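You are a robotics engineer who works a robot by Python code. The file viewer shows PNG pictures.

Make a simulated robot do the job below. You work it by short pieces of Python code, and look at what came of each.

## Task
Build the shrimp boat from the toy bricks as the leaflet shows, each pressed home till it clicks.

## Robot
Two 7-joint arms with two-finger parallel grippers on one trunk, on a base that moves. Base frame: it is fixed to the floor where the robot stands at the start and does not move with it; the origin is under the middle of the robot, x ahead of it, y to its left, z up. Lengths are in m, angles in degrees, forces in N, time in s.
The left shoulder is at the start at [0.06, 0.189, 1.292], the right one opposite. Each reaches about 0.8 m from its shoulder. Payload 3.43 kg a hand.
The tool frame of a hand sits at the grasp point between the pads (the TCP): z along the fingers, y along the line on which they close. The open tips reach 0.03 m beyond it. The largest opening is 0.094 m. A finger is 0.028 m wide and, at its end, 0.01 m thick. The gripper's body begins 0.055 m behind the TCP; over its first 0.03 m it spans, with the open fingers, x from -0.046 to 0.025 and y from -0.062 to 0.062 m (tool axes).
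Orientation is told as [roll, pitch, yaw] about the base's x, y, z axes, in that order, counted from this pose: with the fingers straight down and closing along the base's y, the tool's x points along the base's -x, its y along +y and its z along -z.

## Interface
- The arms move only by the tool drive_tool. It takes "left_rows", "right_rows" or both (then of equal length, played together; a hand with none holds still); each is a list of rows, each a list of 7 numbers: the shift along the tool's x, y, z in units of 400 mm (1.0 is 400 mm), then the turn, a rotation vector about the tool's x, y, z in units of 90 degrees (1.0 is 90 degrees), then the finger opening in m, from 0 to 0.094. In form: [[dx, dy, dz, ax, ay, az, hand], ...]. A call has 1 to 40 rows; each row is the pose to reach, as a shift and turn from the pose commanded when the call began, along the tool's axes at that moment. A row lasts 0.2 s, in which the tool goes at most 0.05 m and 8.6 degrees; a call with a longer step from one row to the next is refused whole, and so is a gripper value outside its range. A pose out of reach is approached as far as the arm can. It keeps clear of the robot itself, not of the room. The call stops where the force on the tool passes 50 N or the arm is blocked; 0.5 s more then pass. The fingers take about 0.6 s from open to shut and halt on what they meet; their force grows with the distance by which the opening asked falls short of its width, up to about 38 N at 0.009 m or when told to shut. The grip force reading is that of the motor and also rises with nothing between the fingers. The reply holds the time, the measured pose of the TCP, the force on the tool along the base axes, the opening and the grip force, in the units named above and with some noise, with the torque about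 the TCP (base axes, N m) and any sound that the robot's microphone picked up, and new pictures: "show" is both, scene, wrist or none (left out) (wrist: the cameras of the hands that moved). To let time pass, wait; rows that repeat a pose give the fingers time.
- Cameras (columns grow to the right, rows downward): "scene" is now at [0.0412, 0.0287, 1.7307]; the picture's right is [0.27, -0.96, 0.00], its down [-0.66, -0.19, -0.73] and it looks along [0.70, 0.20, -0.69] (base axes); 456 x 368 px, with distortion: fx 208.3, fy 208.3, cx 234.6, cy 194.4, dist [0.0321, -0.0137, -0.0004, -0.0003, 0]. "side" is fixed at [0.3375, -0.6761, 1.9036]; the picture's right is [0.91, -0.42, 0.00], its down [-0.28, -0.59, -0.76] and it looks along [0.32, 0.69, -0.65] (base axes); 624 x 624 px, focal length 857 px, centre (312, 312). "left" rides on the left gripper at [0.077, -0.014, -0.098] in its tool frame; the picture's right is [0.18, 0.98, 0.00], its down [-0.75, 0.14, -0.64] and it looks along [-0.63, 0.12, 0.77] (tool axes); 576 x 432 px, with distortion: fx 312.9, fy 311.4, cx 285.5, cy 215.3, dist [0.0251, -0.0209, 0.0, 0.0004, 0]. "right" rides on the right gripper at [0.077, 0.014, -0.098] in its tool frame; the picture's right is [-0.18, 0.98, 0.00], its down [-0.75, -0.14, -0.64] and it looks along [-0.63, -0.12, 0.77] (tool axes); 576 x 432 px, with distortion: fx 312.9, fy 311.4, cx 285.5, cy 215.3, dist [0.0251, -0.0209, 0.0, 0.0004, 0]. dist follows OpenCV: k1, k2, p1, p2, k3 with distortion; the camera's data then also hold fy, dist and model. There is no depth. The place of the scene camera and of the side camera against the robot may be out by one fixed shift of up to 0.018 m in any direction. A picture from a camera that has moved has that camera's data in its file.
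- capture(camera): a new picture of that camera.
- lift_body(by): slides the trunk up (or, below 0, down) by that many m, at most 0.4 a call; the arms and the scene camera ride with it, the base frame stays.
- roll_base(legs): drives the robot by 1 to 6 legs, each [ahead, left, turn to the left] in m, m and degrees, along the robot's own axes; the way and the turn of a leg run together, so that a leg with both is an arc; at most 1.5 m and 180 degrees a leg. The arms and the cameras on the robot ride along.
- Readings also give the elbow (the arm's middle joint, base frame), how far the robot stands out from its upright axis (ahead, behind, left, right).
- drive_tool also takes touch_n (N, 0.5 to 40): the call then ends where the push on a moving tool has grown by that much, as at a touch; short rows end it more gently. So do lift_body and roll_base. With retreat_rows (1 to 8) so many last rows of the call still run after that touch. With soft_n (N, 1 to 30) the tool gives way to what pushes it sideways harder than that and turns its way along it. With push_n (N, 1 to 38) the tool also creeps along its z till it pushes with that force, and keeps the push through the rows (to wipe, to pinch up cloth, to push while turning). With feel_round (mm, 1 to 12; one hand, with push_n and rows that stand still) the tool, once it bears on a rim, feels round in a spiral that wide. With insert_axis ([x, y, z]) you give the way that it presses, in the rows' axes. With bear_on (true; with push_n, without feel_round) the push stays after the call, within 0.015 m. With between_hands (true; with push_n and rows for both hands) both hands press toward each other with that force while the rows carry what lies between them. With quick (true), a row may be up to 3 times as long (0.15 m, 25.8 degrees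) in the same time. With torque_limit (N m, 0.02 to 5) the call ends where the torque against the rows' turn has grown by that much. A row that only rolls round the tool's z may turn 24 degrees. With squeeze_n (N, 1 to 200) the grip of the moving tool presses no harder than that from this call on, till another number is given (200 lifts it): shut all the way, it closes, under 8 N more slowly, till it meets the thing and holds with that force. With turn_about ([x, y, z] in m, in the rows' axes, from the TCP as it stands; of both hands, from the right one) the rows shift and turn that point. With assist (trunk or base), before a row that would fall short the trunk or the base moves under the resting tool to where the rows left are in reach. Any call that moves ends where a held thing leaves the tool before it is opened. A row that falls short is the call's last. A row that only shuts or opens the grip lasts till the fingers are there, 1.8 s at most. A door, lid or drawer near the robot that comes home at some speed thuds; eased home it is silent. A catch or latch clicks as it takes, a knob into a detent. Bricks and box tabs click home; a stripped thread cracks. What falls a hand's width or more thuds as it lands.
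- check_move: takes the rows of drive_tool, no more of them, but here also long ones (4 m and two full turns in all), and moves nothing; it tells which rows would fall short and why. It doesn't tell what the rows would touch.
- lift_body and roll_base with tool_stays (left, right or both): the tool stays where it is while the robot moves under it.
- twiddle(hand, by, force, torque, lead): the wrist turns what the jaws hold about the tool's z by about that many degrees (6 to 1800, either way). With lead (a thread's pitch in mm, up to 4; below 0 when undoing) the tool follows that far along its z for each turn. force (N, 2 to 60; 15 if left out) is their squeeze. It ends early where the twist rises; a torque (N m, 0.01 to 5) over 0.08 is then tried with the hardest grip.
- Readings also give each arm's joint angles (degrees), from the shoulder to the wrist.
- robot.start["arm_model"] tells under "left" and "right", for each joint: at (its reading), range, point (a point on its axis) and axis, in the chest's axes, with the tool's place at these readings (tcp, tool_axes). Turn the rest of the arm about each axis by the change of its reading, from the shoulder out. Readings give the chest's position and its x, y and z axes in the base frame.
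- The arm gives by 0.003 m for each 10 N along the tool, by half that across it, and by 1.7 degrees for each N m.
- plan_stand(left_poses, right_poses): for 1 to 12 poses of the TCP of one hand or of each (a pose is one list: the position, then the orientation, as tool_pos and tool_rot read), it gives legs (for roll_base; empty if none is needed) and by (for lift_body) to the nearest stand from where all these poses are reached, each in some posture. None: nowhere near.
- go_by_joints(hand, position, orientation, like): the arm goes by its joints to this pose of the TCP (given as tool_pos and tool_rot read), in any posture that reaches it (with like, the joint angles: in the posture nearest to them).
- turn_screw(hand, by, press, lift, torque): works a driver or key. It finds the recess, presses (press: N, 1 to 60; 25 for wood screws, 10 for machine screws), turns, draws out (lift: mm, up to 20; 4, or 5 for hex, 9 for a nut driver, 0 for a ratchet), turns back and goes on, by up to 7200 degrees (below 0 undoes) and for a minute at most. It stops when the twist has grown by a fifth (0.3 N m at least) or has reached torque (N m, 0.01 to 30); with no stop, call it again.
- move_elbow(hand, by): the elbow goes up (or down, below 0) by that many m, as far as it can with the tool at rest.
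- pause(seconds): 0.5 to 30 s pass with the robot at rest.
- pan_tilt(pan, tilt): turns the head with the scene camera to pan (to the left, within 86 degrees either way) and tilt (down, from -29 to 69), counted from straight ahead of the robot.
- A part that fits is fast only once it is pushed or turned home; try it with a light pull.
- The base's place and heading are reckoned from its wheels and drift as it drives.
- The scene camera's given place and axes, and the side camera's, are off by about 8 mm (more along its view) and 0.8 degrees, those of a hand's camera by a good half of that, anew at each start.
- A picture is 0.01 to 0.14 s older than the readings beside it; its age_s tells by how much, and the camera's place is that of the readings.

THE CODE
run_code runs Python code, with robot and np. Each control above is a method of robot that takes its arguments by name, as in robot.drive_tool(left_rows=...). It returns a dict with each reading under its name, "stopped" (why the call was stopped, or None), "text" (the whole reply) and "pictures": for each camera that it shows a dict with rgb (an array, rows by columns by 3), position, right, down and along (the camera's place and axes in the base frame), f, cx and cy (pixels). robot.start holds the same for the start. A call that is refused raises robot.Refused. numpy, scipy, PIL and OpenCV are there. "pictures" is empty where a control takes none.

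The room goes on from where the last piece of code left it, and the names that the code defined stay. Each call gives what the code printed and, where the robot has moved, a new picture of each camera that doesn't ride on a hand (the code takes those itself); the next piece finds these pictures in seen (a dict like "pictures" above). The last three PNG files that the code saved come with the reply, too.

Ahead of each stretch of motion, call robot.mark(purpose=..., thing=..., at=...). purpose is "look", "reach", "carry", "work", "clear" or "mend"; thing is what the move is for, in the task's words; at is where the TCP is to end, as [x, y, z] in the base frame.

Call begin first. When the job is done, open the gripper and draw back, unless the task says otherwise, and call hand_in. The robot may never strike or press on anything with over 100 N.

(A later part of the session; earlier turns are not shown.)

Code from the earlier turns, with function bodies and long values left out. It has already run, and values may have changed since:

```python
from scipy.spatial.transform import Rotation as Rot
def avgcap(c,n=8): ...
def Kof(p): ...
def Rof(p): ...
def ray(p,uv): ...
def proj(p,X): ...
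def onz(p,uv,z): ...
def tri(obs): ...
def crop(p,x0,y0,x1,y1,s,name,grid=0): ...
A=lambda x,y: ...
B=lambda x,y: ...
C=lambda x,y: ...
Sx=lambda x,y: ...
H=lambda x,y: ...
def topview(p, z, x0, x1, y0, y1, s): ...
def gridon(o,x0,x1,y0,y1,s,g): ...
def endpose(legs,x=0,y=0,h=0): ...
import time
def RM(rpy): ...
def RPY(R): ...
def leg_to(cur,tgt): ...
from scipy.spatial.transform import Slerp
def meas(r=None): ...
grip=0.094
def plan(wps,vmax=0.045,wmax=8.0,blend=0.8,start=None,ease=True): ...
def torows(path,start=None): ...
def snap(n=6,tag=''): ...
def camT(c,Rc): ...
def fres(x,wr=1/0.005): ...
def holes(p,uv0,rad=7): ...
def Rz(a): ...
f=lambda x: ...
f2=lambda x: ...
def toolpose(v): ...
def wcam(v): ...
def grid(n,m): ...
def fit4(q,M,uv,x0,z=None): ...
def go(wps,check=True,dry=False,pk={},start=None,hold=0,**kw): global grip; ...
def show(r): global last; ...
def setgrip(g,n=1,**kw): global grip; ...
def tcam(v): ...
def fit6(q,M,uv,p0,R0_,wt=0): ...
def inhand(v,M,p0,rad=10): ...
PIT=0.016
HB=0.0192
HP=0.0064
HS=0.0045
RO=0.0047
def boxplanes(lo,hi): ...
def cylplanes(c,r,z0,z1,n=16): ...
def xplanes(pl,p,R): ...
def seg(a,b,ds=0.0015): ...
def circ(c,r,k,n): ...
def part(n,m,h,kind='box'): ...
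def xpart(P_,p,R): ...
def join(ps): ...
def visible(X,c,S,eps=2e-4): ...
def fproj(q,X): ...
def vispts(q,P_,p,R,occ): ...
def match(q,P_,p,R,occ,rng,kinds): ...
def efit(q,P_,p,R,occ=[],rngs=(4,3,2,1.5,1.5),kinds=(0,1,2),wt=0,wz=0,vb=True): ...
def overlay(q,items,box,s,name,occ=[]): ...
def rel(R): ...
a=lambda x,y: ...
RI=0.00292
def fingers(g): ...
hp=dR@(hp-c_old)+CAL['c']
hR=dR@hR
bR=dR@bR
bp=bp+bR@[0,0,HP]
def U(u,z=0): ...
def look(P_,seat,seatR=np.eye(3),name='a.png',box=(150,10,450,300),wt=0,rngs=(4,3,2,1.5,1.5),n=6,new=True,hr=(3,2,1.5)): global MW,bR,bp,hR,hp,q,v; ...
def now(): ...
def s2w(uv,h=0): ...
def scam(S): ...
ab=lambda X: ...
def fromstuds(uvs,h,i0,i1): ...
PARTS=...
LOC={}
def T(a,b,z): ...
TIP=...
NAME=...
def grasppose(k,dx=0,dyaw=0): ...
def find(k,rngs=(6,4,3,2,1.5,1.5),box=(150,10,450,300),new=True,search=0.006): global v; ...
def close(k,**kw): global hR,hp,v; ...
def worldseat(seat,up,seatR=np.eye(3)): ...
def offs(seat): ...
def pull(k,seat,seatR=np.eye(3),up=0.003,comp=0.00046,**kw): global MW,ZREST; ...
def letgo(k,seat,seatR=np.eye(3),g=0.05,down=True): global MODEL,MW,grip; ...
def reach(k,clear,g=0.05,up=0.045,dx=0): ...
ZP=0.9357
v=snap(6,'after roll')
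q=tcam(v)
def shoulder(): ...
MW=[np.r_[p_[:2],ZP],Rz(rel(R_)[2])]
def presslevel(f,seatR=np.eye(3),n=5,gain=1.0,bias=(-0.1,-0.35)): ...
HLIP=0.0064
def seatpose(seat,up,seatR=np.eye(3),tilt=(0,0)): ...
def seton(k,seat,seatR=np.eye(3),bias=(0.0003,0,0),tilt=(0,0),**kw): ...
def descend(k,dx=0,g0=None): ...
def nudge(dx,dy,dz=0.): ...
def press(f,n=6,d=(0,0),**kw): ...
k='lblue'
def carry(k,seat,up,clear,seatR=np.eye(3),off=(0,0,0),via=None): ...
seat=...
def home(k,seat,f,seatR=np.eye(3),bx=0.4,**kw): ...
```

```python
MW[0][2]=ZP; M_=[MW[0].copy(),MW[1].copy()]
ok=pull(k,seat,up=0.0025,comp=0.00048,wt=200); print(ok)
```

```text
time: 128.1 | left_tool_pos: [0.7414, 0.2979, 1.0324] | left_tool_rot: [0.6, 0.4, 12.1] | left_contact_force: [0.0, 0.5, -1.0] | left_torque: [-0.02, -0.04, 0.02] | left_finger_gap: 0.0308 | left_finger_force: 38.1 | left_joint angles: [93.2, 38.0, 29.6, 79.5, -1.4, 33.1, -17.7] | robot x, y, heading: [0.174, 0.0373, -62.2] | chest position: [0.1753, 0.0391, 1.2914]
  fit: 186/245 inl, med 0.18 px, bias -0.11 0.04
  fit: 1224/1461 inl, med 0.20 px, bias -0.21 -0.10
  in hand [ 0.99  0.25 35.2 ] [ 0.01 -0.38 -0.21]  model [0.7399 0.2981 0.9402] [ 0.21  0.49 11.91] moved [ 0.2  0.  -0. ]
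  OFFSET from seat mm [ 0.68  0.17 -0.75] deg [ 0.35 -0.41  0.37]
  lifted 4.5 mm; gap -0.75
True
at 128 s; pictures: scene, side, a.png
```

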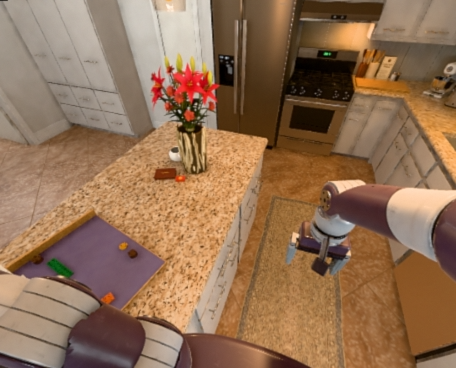

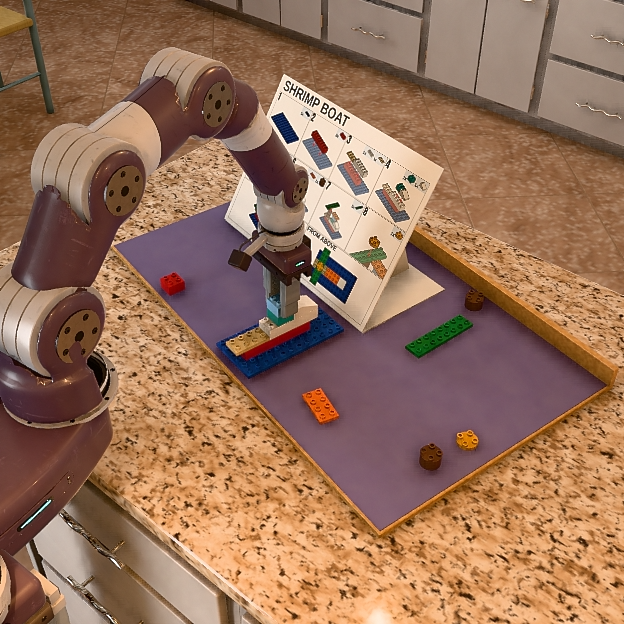

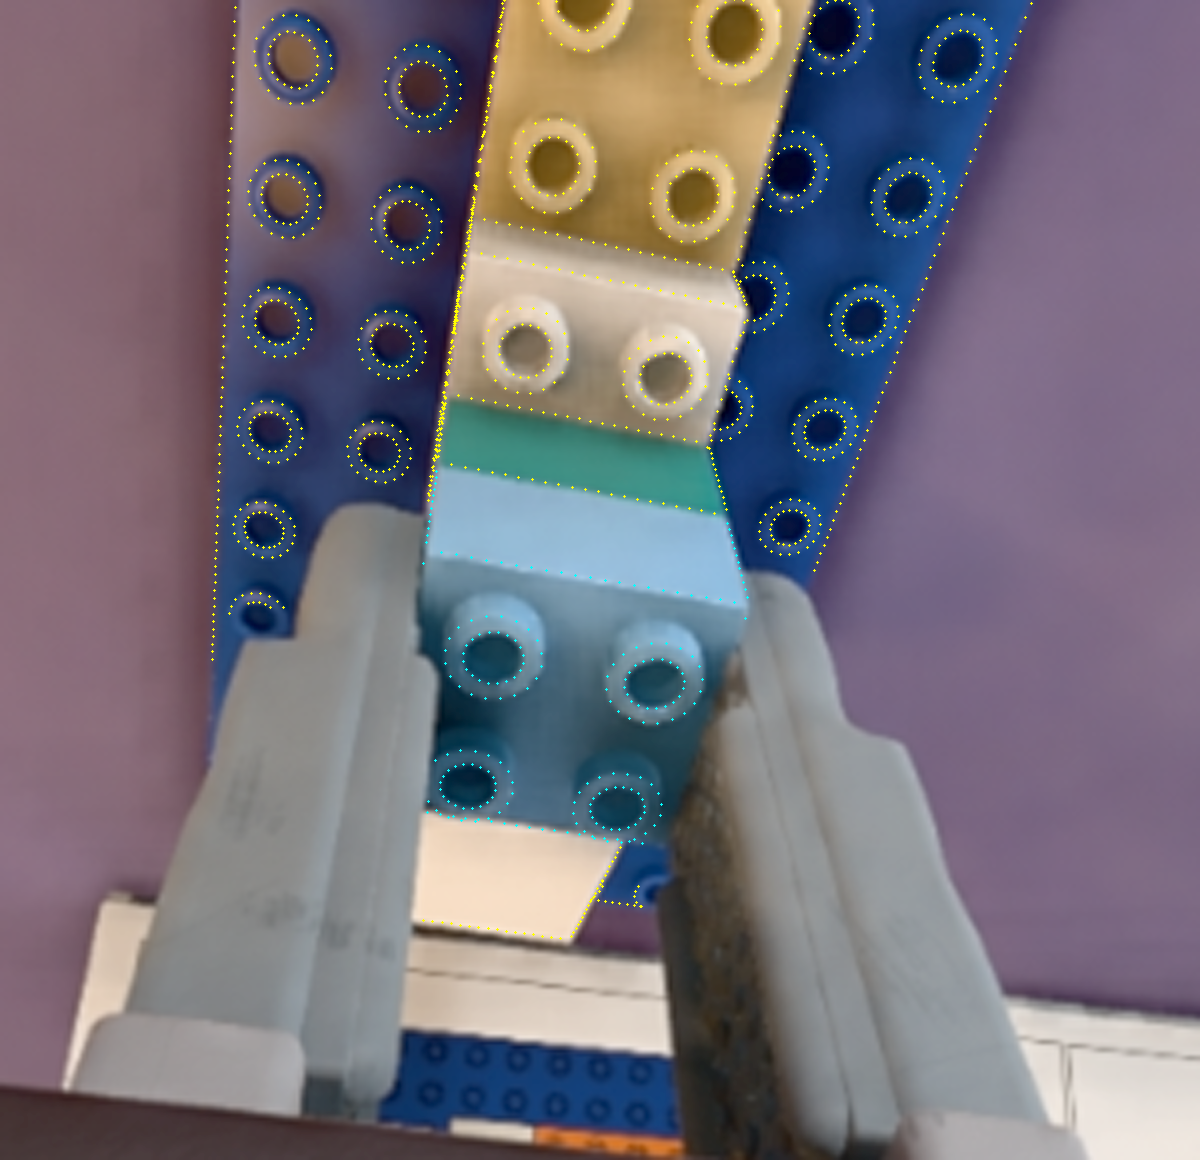

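```python
import inspect
SHR=1e-4
def part(n,m,h,kind='box'):
    X=n*PIT/2-SHR;Y=m*PIT/2-SHR; st=grid(n,m)+[0,0,h+HS]; E=[]
    if kind=='round':
        S=[cylplanes([0,0],X,0,h,24)]; E+=[circ([0,0,0],X,0,64),circ([0,0,h],X,0,64)]
    else:
        S=[boxplanes([-X,-Y,0],[X,Y,h])]; prof=[(-X,0),(X,0),(X,h),(-X,h)]
        if kind=='slope':
            st=st[:m]; x0=-X+PIT; hl=HLIP; prof=[(-X,0),(X,0),(X,hl),(x0,h),(-X,h)]
            nrm=np.array([h-hl,0,X-x0]); nrm/=np.linalg.norm(nrm); S=[np.vstack([S[0],np.r_[nrm,nrm@[x0,0,h]]])]
        for i,(a,b) in enumerate(prof):
            c,d=prof[(i+1)%len(prof)]
            E+=[seg([a,-Y,b],[a,Y,b]),seg([a,Y,b],[c,Y,d]),seg([a,-Y,b],[c,-Y,d])]
    for c in st:
        E+=[circ(c,RI,1,20),circ(c,RO,2,20)]
        if n*m<30: S.append(cylplanes(c,RO,h,h+HS,10))
    return dict(E=np.vstack(E),S=S,h=h,studs=st)
def build(names):
    Ps=dict(red0=part(4,2,HB),red=part(4,2,HB),white=part(6,2,HB),tan=part(4,2,HP),teal=part(2,2,HB),slope=part(3,2,HB,'slope'),lblue=part(2,2,HB),brown1=part(2,2,HB,'round'),orange=part(4,2,HP),brown2=part(2,2,HB,'round'),green=part(8,2,HP),yellow=part(2,2,HP,'round'))
    SE=dict(red0=U(3),red=U(7),white=U(7,HB),tan=U(2,HB),teal=U(6,2*HB),slope=U(8.5,2*HB),lblue=U(6,3*HB),brown1=U(2,HB+HP),orange=U(6,4*HB),brown2=U(2,2*HB+HP),green=U(2,3*HB+HP),yellow=U(2,3*HB+2*HP))
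    m=xpart(part(12,6,HP),[0,0,-HP],np.eye(3))
    return join([m]+[xpart(Ps[n],SE[n],Rz(90) if n=='green' else np.eye(3)) for n in names]),Ps,SE
done=['red0','red','white','tan','slope','teal']
fo=fingers(v['gap']); t0=time.time()
for SHR,HS in [(1e-4,.0045),(2e-4,.0045),(3e-4,.0045),(2e-4,.0040),(3e-4,.004),(2e-4,.0036),(3e-4,.0036)]:
    m,Ps,SE=build(done)
    a_,aR=efit(q,Ps['lblue'],hp,hR,fo,rngs=(2,1.5,1.5),wt=200,vb=False); q1=efit.q
    b_,bR_=efit(q,m,bp,bR,fo+xpart(Ps['lblue'],a_,aR)['S'],rngs=(2,1.5,1.5),vb=False); q2=efit.q
    print(SHR,HS,((bR_.T@(a_-b_)-SE['lblue'])*1e3).round(2),rel(bR_.T@aR),round(q1,3),round(q2,3),end='')
    efit(q,build(done+['lblue'])[0],bp,bR,fo,rngs=(2,1.5,1.5))
print(time.time()-t0)
```

```text
0.0001 0.0045 [ 0.67  0.17 -0.76] [ 0.35 -0.41  0.38] 0.759 0.844  fit: 1409/1743 inl, med 0.23 px, bias -0.10 -0.10
0.0002 0.0045 [ 0.44  0.16 -0.54] [ 0.36 -0.41  0.41] 0.75 0.838  fit: 1393/1740 inl, med 0.23 px, bias -0.11 -0.09
0.0003 0.0045 [ 0.26  0.08 -0.32] [ 0.41 -0.35  0.47] 0.722 0.808  fit: 1346/1735 inl, med 0.26 px, bias -0.13 -0.08
0.0002 0.004 [ 0.25  0.1  -0.31] [ 0.35 -0.19  0.45] 0.758 0.841  fit: 1431/1741 inl, med 0.22 px, bias -0.11 -0.08
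0.0003 0.004 [ 0.   -0.01 -0.01] [ 0.44 -0.17  0.5 ] 0.78 0.822  fit: 1395/1731 inl, med 0.24 px, bias -0.13 -0.06
0.0002 0.0036 [ 0.12  0.07 -0.06] [ 0.3  -0.16  0.46] 0.754 0.831  fit: 1419/1737 inl, med 0.23 px, bias -0.12 -0.08
0.0003 0.0036 [-0.16 -0.06  0.3 ] [ 0.42 -0.13  0.5 ] 0.746 0.824  fit: 1378/1729 inl, med 0.26 px, bias -0.13 -0.06
6.6095969676971436
at 128 s; pictures: none, as the robot has not moved
```

```python
SHR,HS=2.2e-4,0.0038
ZREST=0.9362; letgo(k,seat); MW[0][2]=ZP; MW[0][:2]=(MW[0][:2]+M_[0][:2])/2
done.append('lblue'); MODEL,PARTS,SEAT=build(done)
def reach(k,clear,g=0.046,up=0.045,dx=0,frac=0.35):
    tp,tR=now(); p1,Rg=grasppose(k,dx); zc=MW[0][2]+clear+0.03
    robot.mark(purpose='reach',thing=NAME[k],at=p1.tolist())
    Rm=Slerp([0,1],Rot.from_matrix([tR,Rg]))(frac).as_matrix()
    go([(np.r_[tp[:2],zc],tR,grip,0.025),(np.r_[tp[:2]+(p1[:2]-tp[:2])*frac,zc],Rm,grip),(p1+[0,0,up],Rg,g)])
    return find(k)
k='brown1'; reach(k,0.096)
```

```text
time: 129.0 | left_tool_pos: [0.7414, 0.298, 1.0274] | left_tool_rot: [0.5, 0.4, 12.1] | left_contact_force: [-1.0, -0.8, 0.2] | left_torque: [0.02, 0.01, 0.01] | left_finger_gap: 0.0499 | left_finger_force: 0.1 | left_joint angles: [93.2, 38.6, 29.7, 79.1, -1.4, 32.8, -17.7] | robot x, y, heading: [0.174, 0.0372, -62.2] | chest position: [0.1755, 0.0392, 1.2915]
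check 11 every row is in reach
time: 132.2 | left_tool_pos: [0.8353, -0.0275, 1.0133] | left_tool_rot: [-0.1, 0.2, 10.2] | left_contact_force: [0.3, -0.2, 0.2] | left_torque: [0.02, -0.02, -0.05] | left_finger_gap: 0.0466 | left_finger_force: 0.0 | left_joint angles: [50.4, 48.1, 25.3, 68.5, 0.3, 38.1, 21.9] | robot x, y, heading: [0.174, 0.0372, -62.2] | chest position: [0.1779, 0.037, 1.2916]
  found brown1 q 0.82 [ 0.832  -0.0277  0.9298] 9.47 shift [-1.2 -0.6  0.2] -0.71 in tool [ 4.25 -0.98 82.86] [-0.07 -0.13  0.63]
at 132 s; pictures: scene, side, a.png
```

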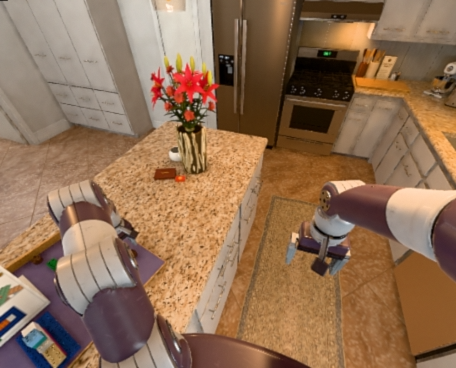

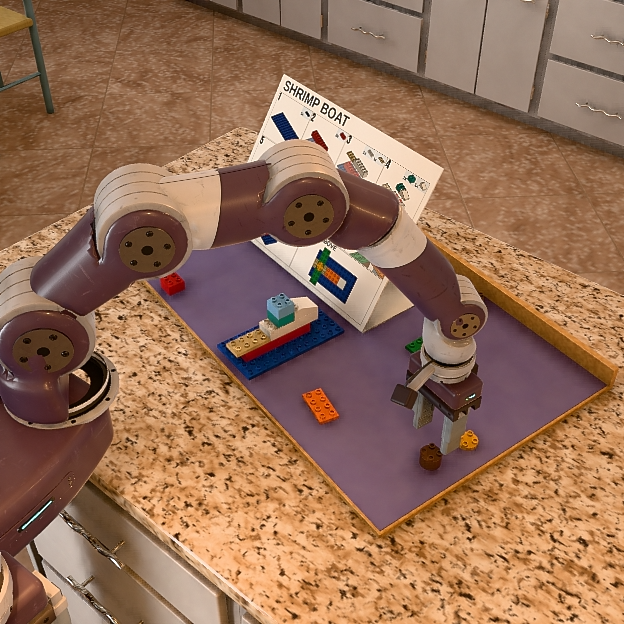

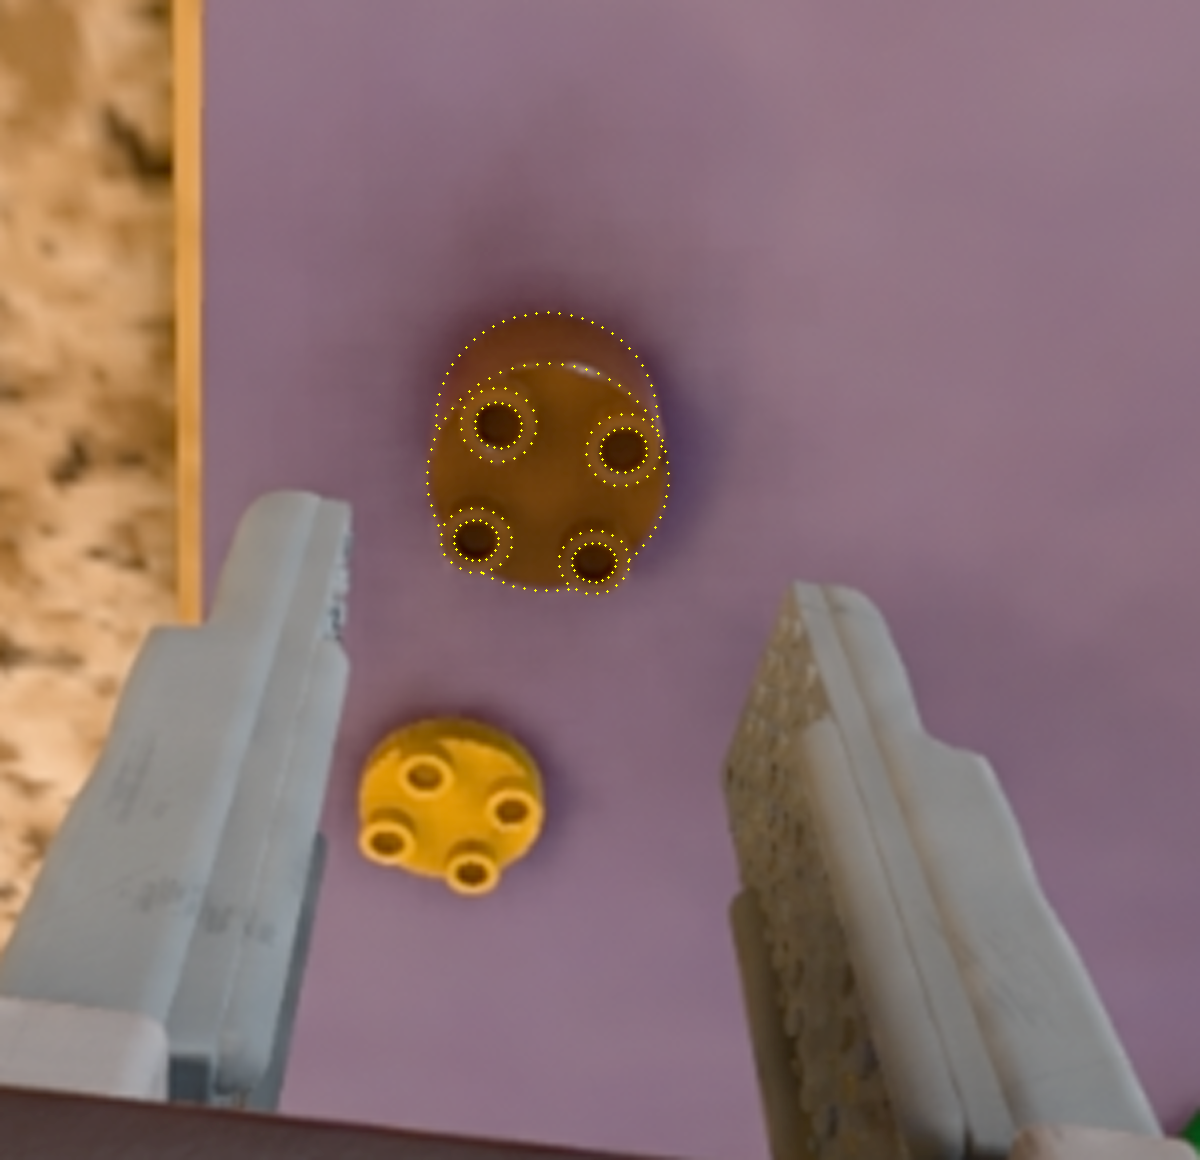

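```python
if descend(k) and close(k):
    seat=SEAT[k]
    carry(k,seat,0.009,0.052)
    look(PARTS[k],seat,rngs=(6,4,3,2,1.5,1.5),wt=300)
```

```text
check 4 every row is in reach
time: 133.4 | left_tool_pos: [0.8308, -0.0273, 0.9631] | left_tool_rot: [0.1, -0.1, 9.7] | left_contact_force: [-0.2, 0.0, 0.1] | left_torque: [0.0, 0.01, -0.02] | left_finger_gap: 0.0466 | left_finger_force: 0.0 | left_joint angles: [49.9, 54.1, 26.7, 65.6, 0.0, 33.4, 22.1] | robot x, y, heading: [0.174, 0.0372, -62.2] | chest position: [0.1778, 0.0371, 1.2916]
  found brown1 q 0.71 [ 0.8328 -0.0278  0.9284] 9.69 shift [ 0.8 -0.1 -1.3] 0.21 in tool [-1.36 -0.01 33.97] [ 0.06  0.13 -0.02]
time: 134.3 | left_tool_pos: [0.8295, -0.0278, 0.9645] | left_tool_rot: [0.0, 0.1, 9.7] | left_contact_force: [-0.4, 0.6, 0.9] | left_mean force: [0.37, 0.09, 0.0] | left_torque: [0.01, 0.0, 0.03] | left_finger_gap: 0.0305 | left_finger_force: 37.4 | left_joint angles: [49.9, 54.0, 26.6, 65.7, 0.0, 33.6, 22.1] | robot x, y, heading: [0.174, 0.0372, -62.2] | chest position: [0.1778, 0.0372, 1.2916]
  fit: 144/204 inl, med 0.23 px, bias -0.07 -0.05
  in hand [-1.24  0.21 34.32] [0.03 0.17 0.02]
check 14 every row is in reach
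time: 138.1 | left_tool_pos: [0.6757, 0.283, 1.005] | left_tool_rot: [-0.3, -0.3, 12.1] | left_contact_force: [0.2, -0.5, 0.1] | left_torque: [0.0, 0.02, 0.04] | left_finger_gap: 0.0305 | left_finger_force: 38.4 | left_joint angles: [97.1, 31.3, 38.0, 90.3, 1.2, 20.2, -23.8] | robot x, y, heading: [0.174, 0.0372, -62.2] | chest position: [0.1768, 0.0394, 1.2913]
  fit: 147/205 inl, med 0.17 px, bias -0.11 -0.06
  fit: 864/1097 inl, med 0.23 px, bias -0.15 -0.03
  in hand [-1.46  0.2  34.56] [0.03 0.16 0.  ]  model [0.7405 0.2987 0.9373] [ 0.12  0.05 11.77] moved [0.1 0.7 1.6]
  OFFSET from seat mm [-0.64 -1.28  6.92] deg [-0.46 -0.2   0.27]
at 138 s; pictures: scene, side, a.png
```

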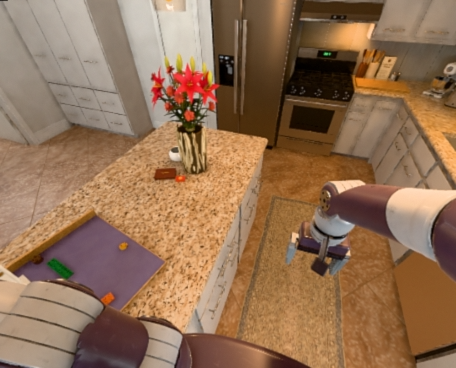

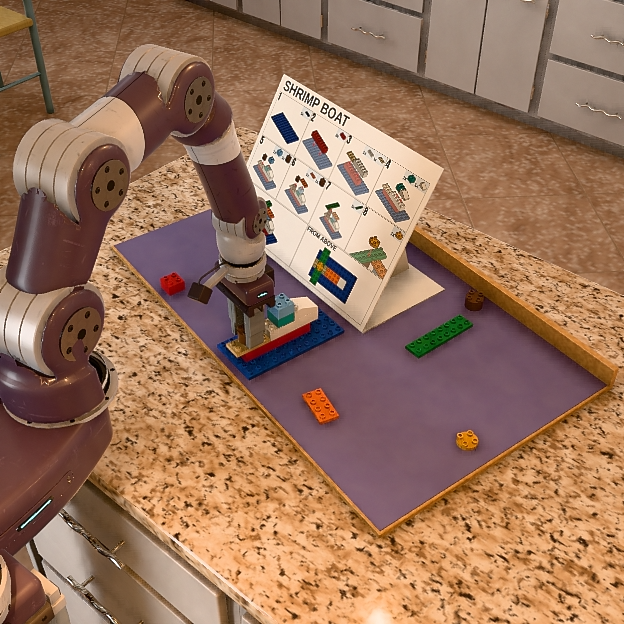

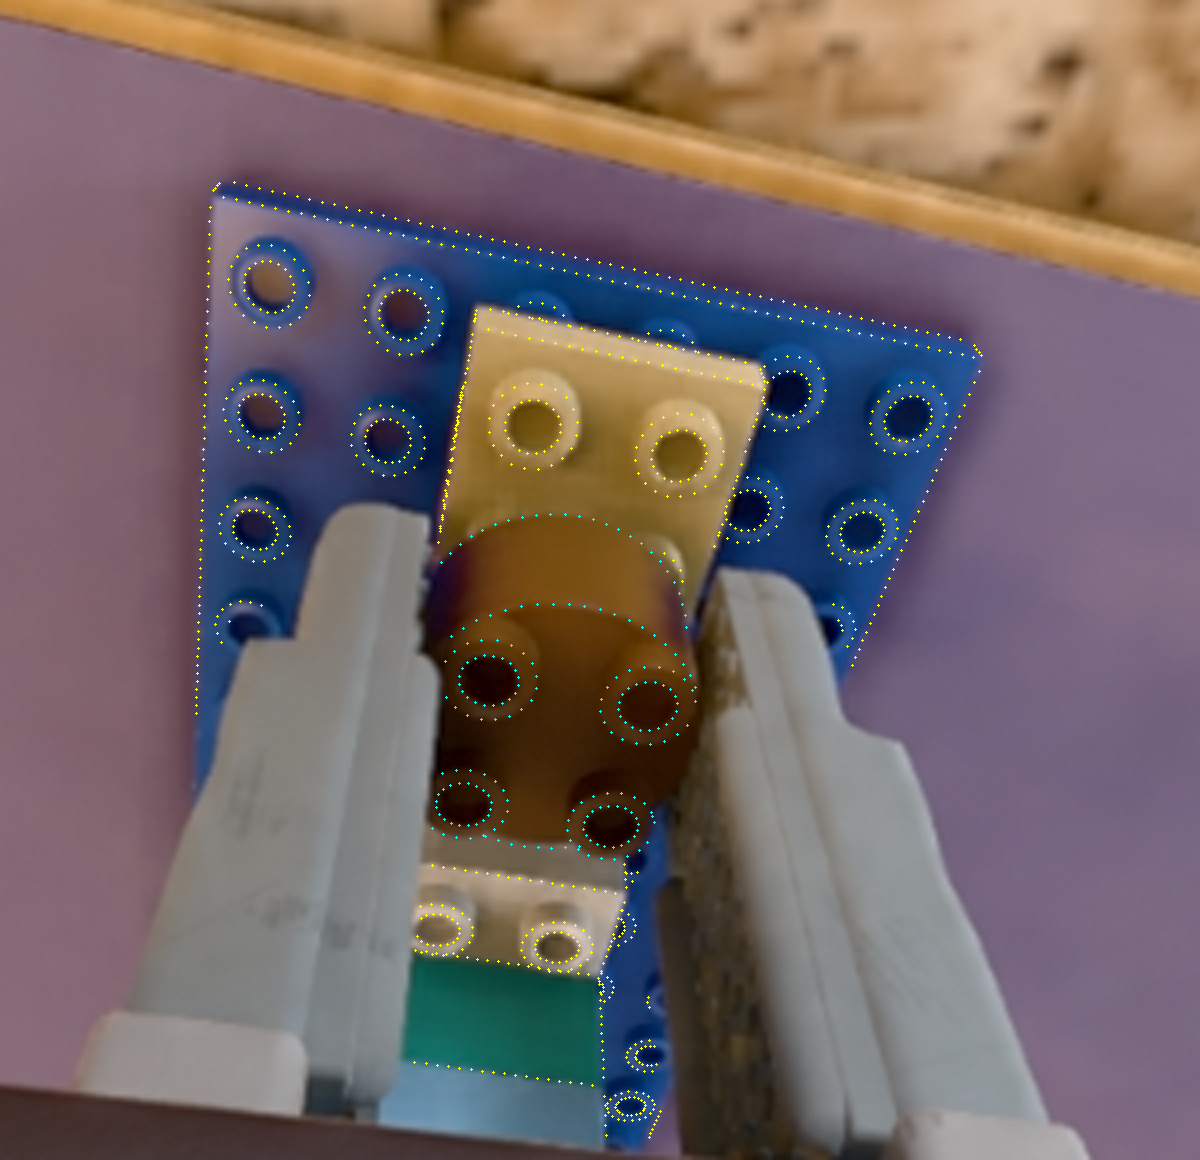

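```python
def aim(k,seat,seatR=np.eye(3),bias=(0.0002,0,0),tilt=(0,0),up=0.0056,**kw):
    p1,R1=seatpose(seat+bias,up,seatR,tilt)
    go([(p1,R1,0,0.002)],check=False,pk=dict(ease=False),hold=1)
    look(PARTS[k],seat,seatR,**kw)
def seton(k,seat,seatR=np.eye(3),bias=(0.0002,0,0),tilt=(0,0),**kw):
    s=seat+bias; p1,R1=seatpose(s,min(0.0055,offs(seat)[2]*1e-3-0.0003),seatR,tilt); p2,_=seatpose(s,-0.002,seatR,tilt)
    robot.mark(purpose='work',thing=NAME[k]+' (press home)',at=seatpose(seat,0,seatR)[0].tolist())
    r=go([(p1,R1,0,0.001),(p2,R1,0,0.002)],touch_n=4,pk=dict(blend=0.2,ease=False),check=False)
    look(PARTS[k],seat,seatR,**kw); o=offs(s)
    return abs(o[0])<0.4 and abs(o[1])<0.4
aim(k,seat,tilt=(0.3,0.4),wt=300)
if seton(k,seat,wt=300):
    r=press(24,6); look(PARTS[k],seat,wt=300)
```

```text
time: 138.8 | left_tool_pos: [0.6773, 0.2843, 1.0027] | left_tool_rot: [0.0, 0.1, 11.7] | left_contact_force: [-0.1, -0.1, -0.2] | left_torque: [0.05, 0.01, -0.01] | left_finger_gap: 0.0305 | left_finger_force: 37.9 | left_joint angles: [96.9, 31.7, 37.9, 90.0, -0.2, 20.4, -22.8] | robot x, y, heading: [0.174, 0.0372, -62.2] | chest position: [0.1769, 0.0394, 1.2913]
  fit: 146/205 inl, med 0.20 px, bias -0.10 -0.05
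  fit: 874/1096 inl, med 0.22 px, bias -0.16 -0.04
  in hand [-1.44  0.18 34.56] [ 0.04  0.16 -0.05]  model [0.7412 0.2989 0.9366] [ 0.04  0.14 11.87] moved [ 0.6  0.2 -0.7]
  OFFSET from seat mm [-0.18 -0.16  5.84] deg [-0.04  0.14 -0.15]
time: 140.2 | left_tool_pos: [0.6761, 0.2843, 0.9995] | left_tool_rot: [0.1, 0.1, 11.8] | left_contact_force: [-0.5, -0.2, 0.0] | left_torque: [0.01, 0.05, 0.05] | left_finger_gap: 0.0305 | left_finger_force: 38.0 | left_joint angles: [96.9, 32.3, 37.9, 89.5, -0.3, 20.3, -22.6] | robot x, y, heading: [0.174, 0.0372, -62.2] | chest position: [0.1767, 0.0395, 1.2913] | stopped in row 4 (left hand): the force on the tool changed by as much as was asked; the commanded pose now lies on the row's line, as far along as the tool got
  fit: 151/205 inl, med 0.20 px, bias -0.14 -0.07
  fit: 878/1094 inl, med 0.22 px, bias -0.12 -0.01
  in hand [-1.57  0.24 34.72] [0.05 0.15 0.  ]  model [0.7414 0.2989 0.937 ] [ 0.07  0.03 11.78] moved [0.3 0.  0.4]
  OFFSET from seat mm [0.47 0.15 2.63] deg [-0.05  0.13 -0.14]
time: 141.5 | left_tool_pos: [0.6776, 0.2849, 0.9968] | left_tool_rot: [0.3, -0.1, 11.7] | left_contact_force: [-2.4, -2.4, 23.6] | left_mean force: [-1.63, -1.0, 16.68] | left_torque: [0.0, 0.2, 0.06] | left_finger_gap: 0.0305 | left_finger_force: 38.0 | left_joint angles: [96.8, 33.4, 37.9, 88.6, -0.6, 19.9, -22.2] | robot x, y, heading: [0.174, 0.0372, -62.2] | chest position: [0.1717, 0.0356, 1.2924] | heard: click
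  fit: 148/205 inl, med 0.21 px, bias -0.10 -0.06
  fit: 850/1058 inl, med 0.23 px, bias -0.12 -0.03
  in hand [-1.55  0.29 34.72] [0.04 0.16 0.05]  model [0.7405 0.2981 0.9361] [ 0.04  0.16 11.78] moved [-0.9 -0.8 -0.9]
  OFFSET from seat mm [ 0.48  0.16 -0.62] deg [ 0.17 -0.08 -0.18]
at 142 s; pictures: scene, side, a.png
```

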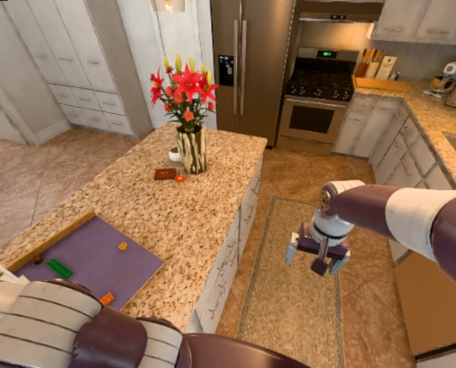

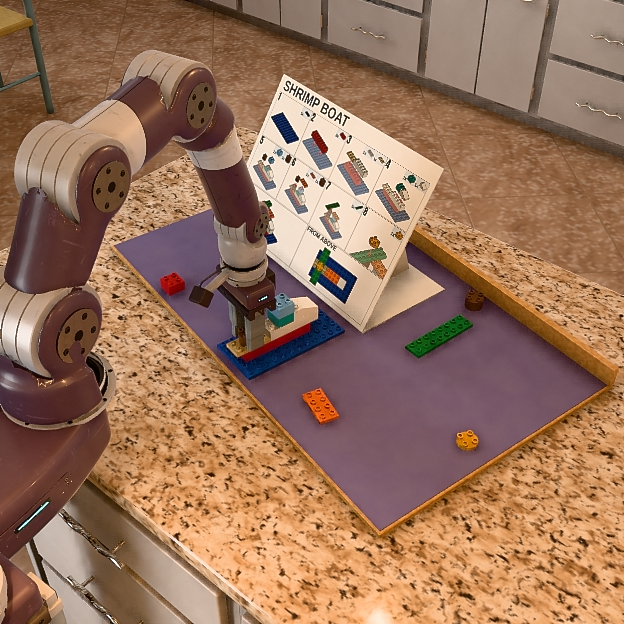

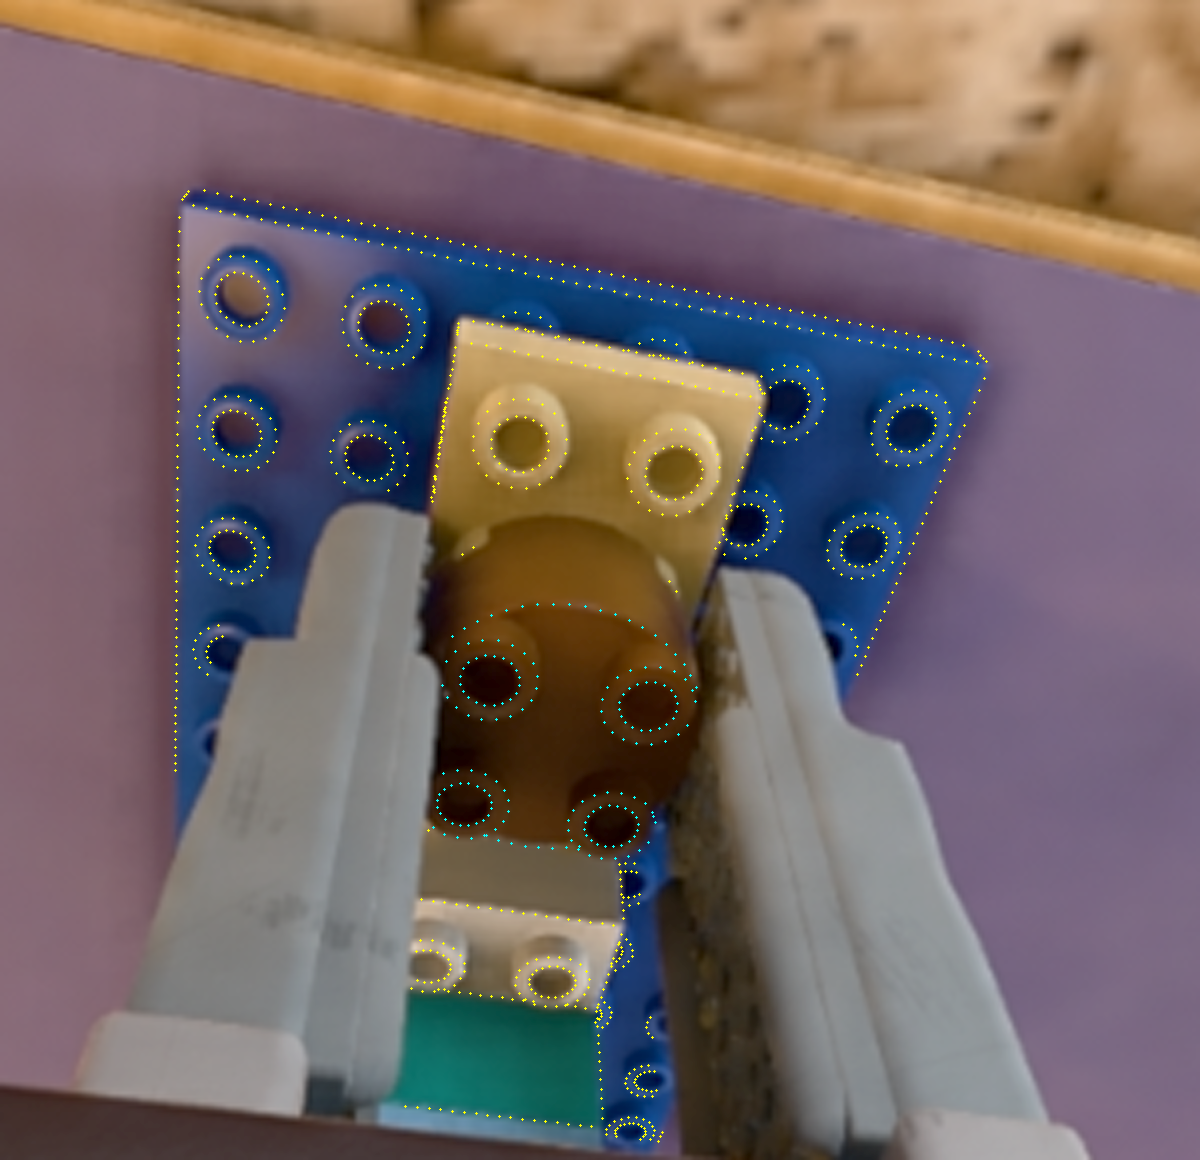

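```python
ZP=0.9366; MW[0][2]=ZP; M_=[MW[0].copy(),MW[1].copy()]
ok=pull(k,seat,up=0.001,comp=0.00046,wt=300); print(ok)
```

```text
time: 142.6 | left_tool_pos: [0.6768, 0.2842, 0.9982] | left_tool_rot: [0.0, 0.3, 11.6] | left_contact_force: [-0.6, 0.1, -1.1] | left_torque: [-0.02, 0.08, -0.01] | left_finger_gap: 0.0305 | left_finger_force: 37.9 | left_joint angles: [96.9, 32.7, 37.8, 89.2, -0.3, 20.4, -22.7] | robot x, y, heading: [0.174, 0.0373, -62.2] | chest position: [0.176, 0.0392, 1.2918]
  fit: 147/205 inl, med 0.18 px, bias -0.09 -0.06
  fit: 860/1064 inl, med 0.23 px, bias -0.10 -0.01
  in hand [-1.54  0.29 34.71] [0.04 0.17 0.01]  model [0.7404 0.299  0.9381] [-0.23  0.45 11.78] moved [-0.  -0.1 -0.2]
  OFFSET from seat mm [ 0.46  0.15 -0.55] deg [ 0.18 -0.17 -0.1 ]
  lifted 1.5 mm; gap -0.55
True
at 143 s; pictures: scene, side, a.png
```

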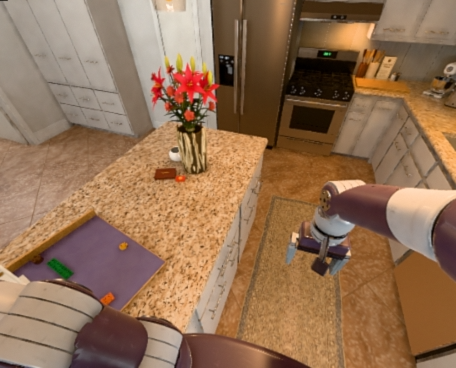

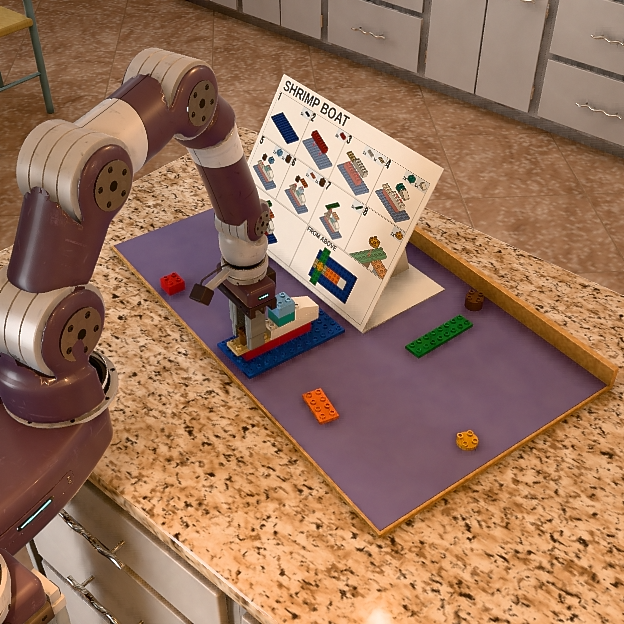

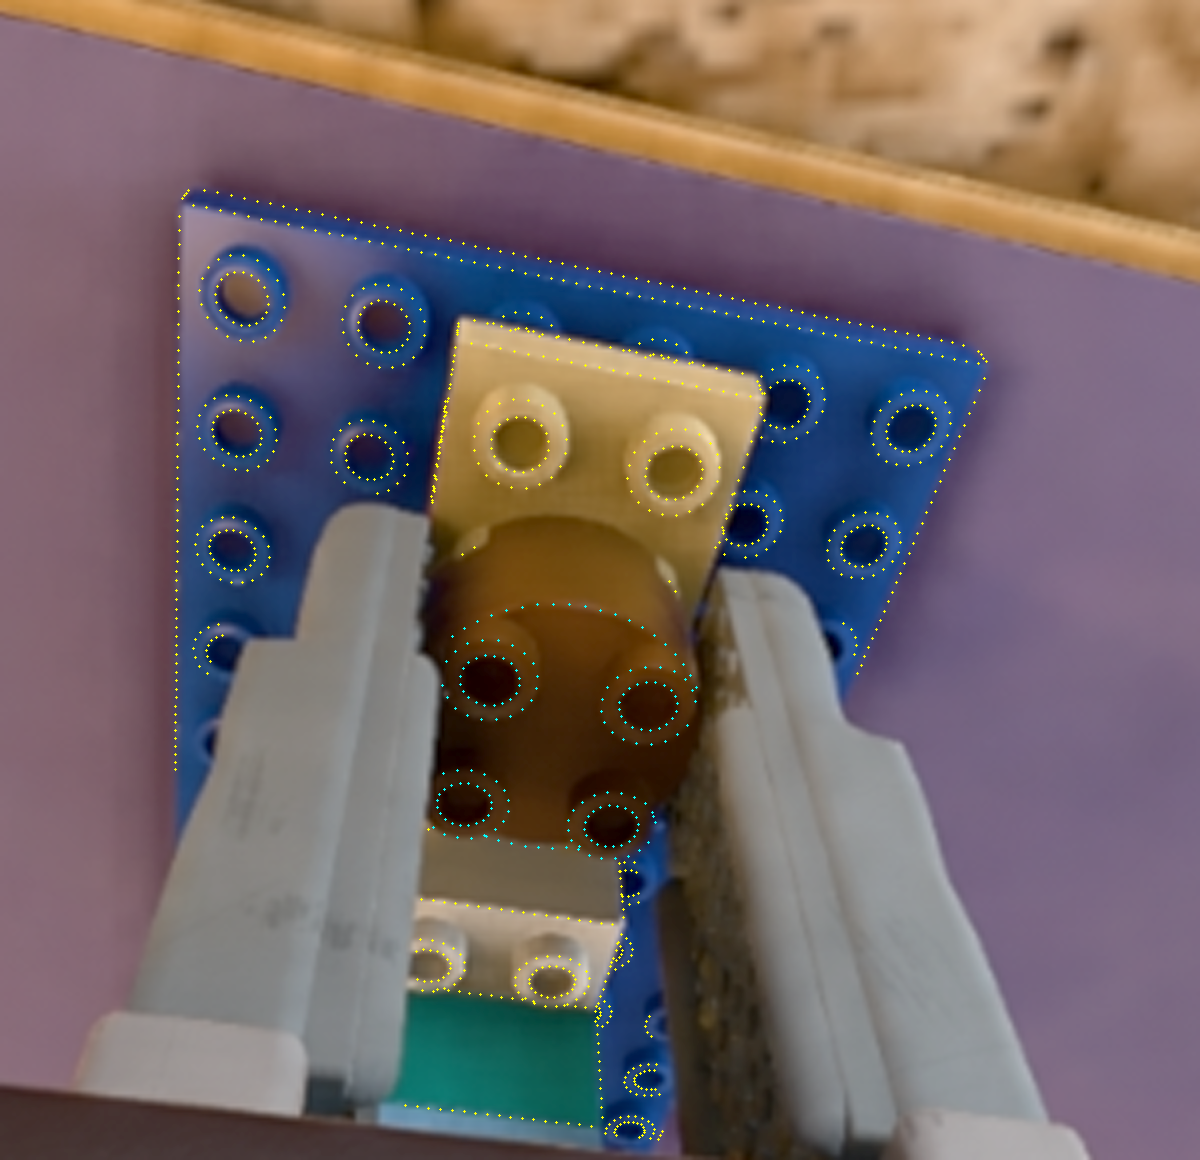

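```python
letgo(k,seat); done.append(k)
k='orange'; TIP[k]=0.003; reach(k,0.07,up=0.03,frac=0.3)
```

```text
time: 143.4 | left_tool_pos: [0.6765, 0.286, 0.9961] | left_tool_rot: [0.0, 0.3, 11.7] | left_contact_force: [0.2, 0.3, 0.4] | left_torque: [0.01, 0.01, 0.02] | left_finger_gap: 0.0502 | left_finger_force: 0.0 | left_joint angles: [97.0, 33.0, 37.9, 89.0, -0.3, 20.3, -22.7] | robot x, y, heading: [0.174, 0.0372, -62.2] | chest position: [0.1758, 0.0392, 1.292]
check 13 every row is in reach
time: 146.5 | left_tool_pos: [0.7358, 0.1346, 0.9927] | left_tool_rot: [0.2, 0.0, 91.0] | left_contact_force: [-0.2, -0.8, 0.4] | left_torque: [0.01, -0.02, -0.02] | left_finger_gap: 0.0475 | left_finger_force: 0.0 | left_joint angles: [71.8, 33.0, 38.5, 89.3, 0.0, 19.4, 81.5] | robot x, y, heading: [0.174, 0.0372, -62.2] | chest position: [0.1761, 0.0373, 1.2915]
  found orange q 0.97 [0.7334 0.1338 0.9306] 90.6 shift [-1.1 -0.7  1. ] -0.07 in tool [ 0.28  2.29 62.55] [0.32 0.03 0.42]
at 146 s; pictures: scene, side, a.png
```

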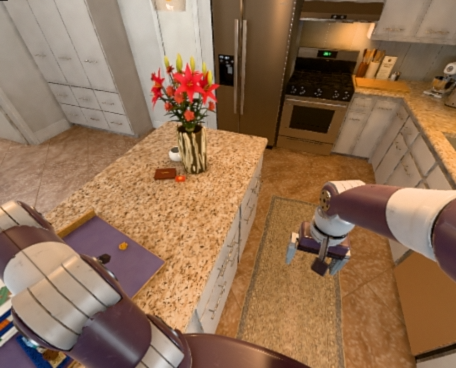

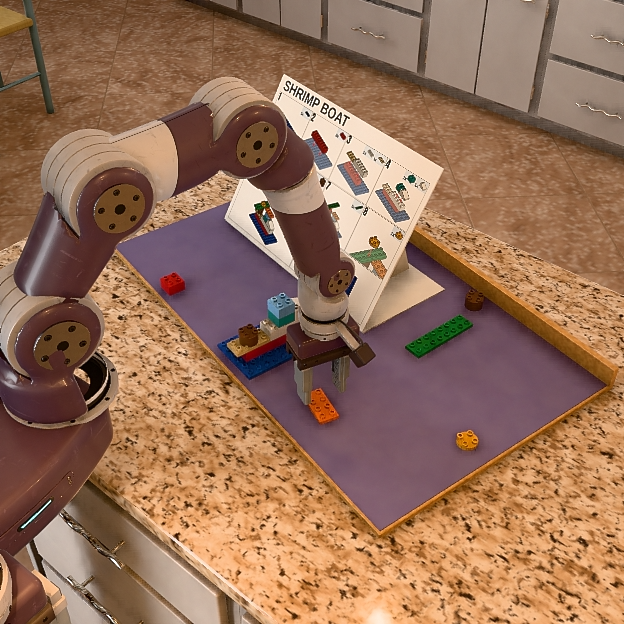

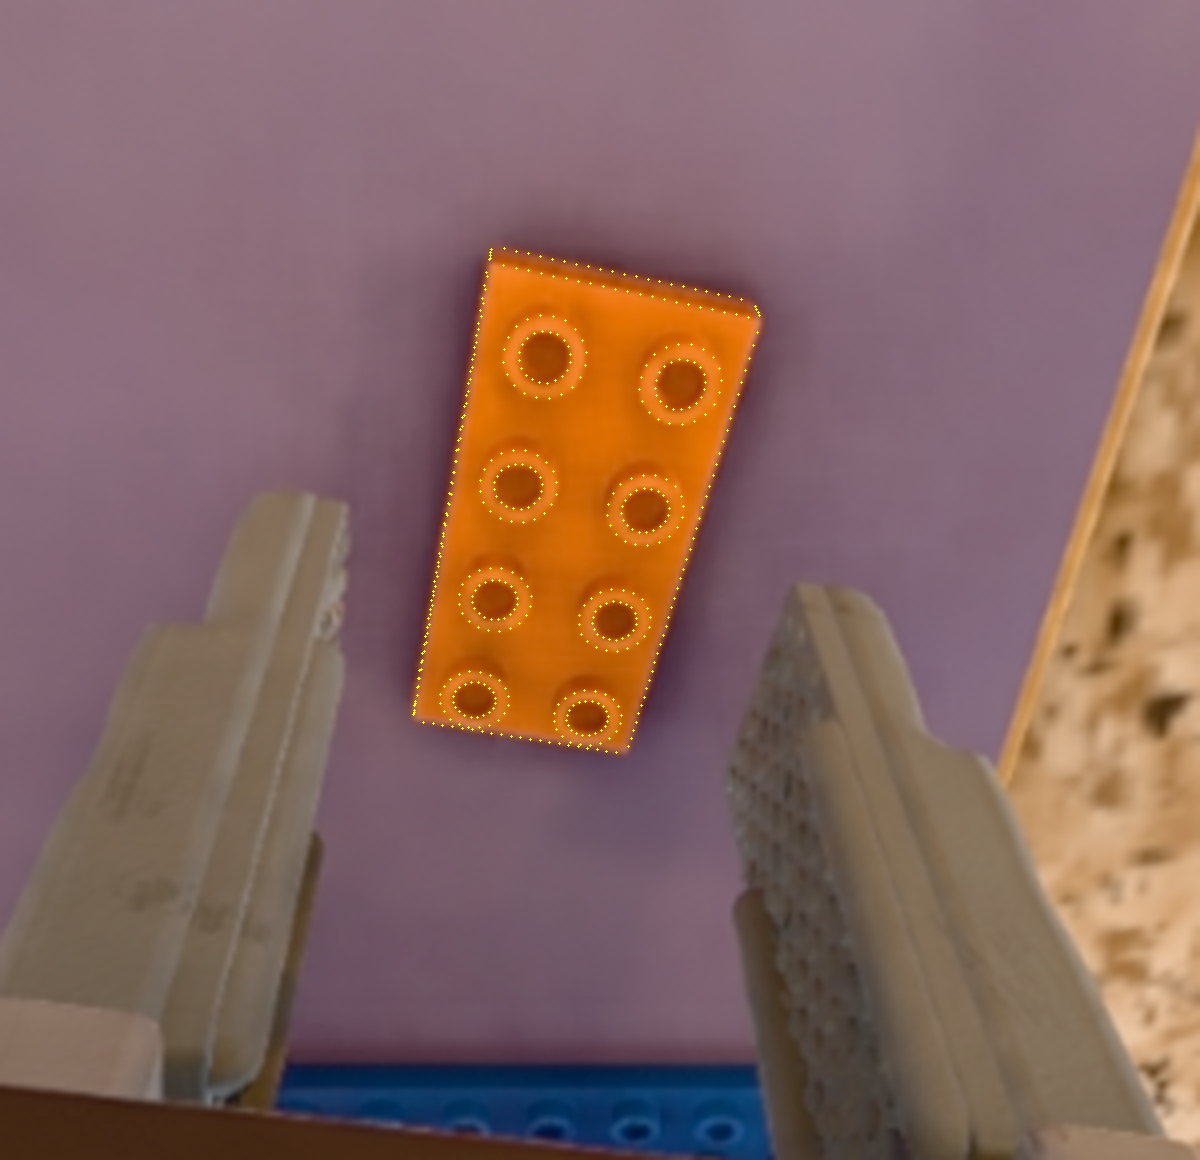

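```python
TIP[k]=0.0019
g,Rg=grasppose(k)
r=go([(g,Rg,grip,0.005)],touch_n=2.5,pk=dict(ease=False),check=False)
find(k,rngs=(4,3,2,2,1.5,1.5))
tp,tR=toolpose(v); e=tR.T@(LOC[k][0]-tp); print(e)
if 0.0312<e[2]<0.0327 and abs(e[1])<0.003 and abs(e[0])<0.003 and close(k):
    seat=SEAT[k]
    carry(k,seat,0.010,0.098)
    look(PARTS[k],seat,rngs=(6,4,3,2,1.5,1.5))
```

```text
time: 149.2 | left_tool_pos: [0.7315, 0.134, 0.9619] | left_tool_rot: [0.0, -0.2, 90.9] | left_contact_force: [1.0, -1.0, 0.1] | left_torque: [0.02, 0.03, -0.03] | left_finger_gap: 0.0473 | left_finger_force: 0.1 | left_joint angles: [71.7, 37.4, 40.0, 86.8, -0.7, 15.6, 82.2] | robot x, y, heading: [0.174, 0.0372, -62.2] | chest position: [0.1761, 0.0373, 1.2915] | stopped in row 7 (left hand): the force on the tool changed by as much as was asked; the commanded pose now lies on the row's line, as far along as the tool got
  found orange q 0.99 [0.7316 0.1345 0.9312] 90.58 shift [-1.7  0.7  0.6] -0.01 in tool [-0.33 -0.34 31.58] [0.04 0.28 0.31]
[-0.0003 -0.0003  0.0316]
time: 150.2 | left_tool_pos: [0.7314, 0.1331, 0.9634] | left_tool_rot: [-0.1, 0.2, 90.5] | left_contact_force: [0.6, 0.6, -0.4] | left_mean force: [0.13, -0.19, 0.0] | left_torque: [0.02, -0.03, 0.02] | left_finger_gap: 0.0305 | left_finger_force: 37.8 | left_joint angles: [72.1, 37.3, 40.1, 87.0, 0.7, 15.4, 80.0] | robot x, y, heading: [0.174, 0.0372, -62.2] | chest position: [0.1761, 0.0373, 1.2915]
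  fit: 393/412 inl, med 0.17 px, bias -0.08 -0.08
  in hand [ 0.44  0.06 30.9 ] [-0.25  0.17 -0.06]
check 14 every row is in reach
time: 153.8 | left_tool_pos: [0.7416, 0.2974, 1.0537] | left_tool_rot: [0.1, -0.4, 12.0] | left_contact_force: [0.1, 0.3, 0.4] | left_torque: [0.01, -0.01, -0.01] | left_finger_gap: 0.0305 | left_finger_force: 38.1 | left_joint angles: [93.5, 34.4, 29.4, 81.0, 0.1, 34.7, -19.4] | robot x, y, heading: [0.174, 0.0372, -62.2] | chest position: [0.1757, 0.0385, 1.2913]
  fit: 357/412 inl, med 0.18 px, bias -0.08 -0.09
  fit: 1189/1379 inl, med 0.20 px, bias -0.14 -0.08
  in hand [ 0.45  0.09 30.9 ] [-0.44  0.57 -0.18]  model [0.7414 0.2983 0.9375] [-0.02  0.22 11.64] moved [ 1.  -0.8  0.9]
  OFFSET from seat mm [-0.25 -0.57 10.27] deg [ 0.49 -0.02  0.4 ]
at 154 s; pictures: scene, side, a.png
```

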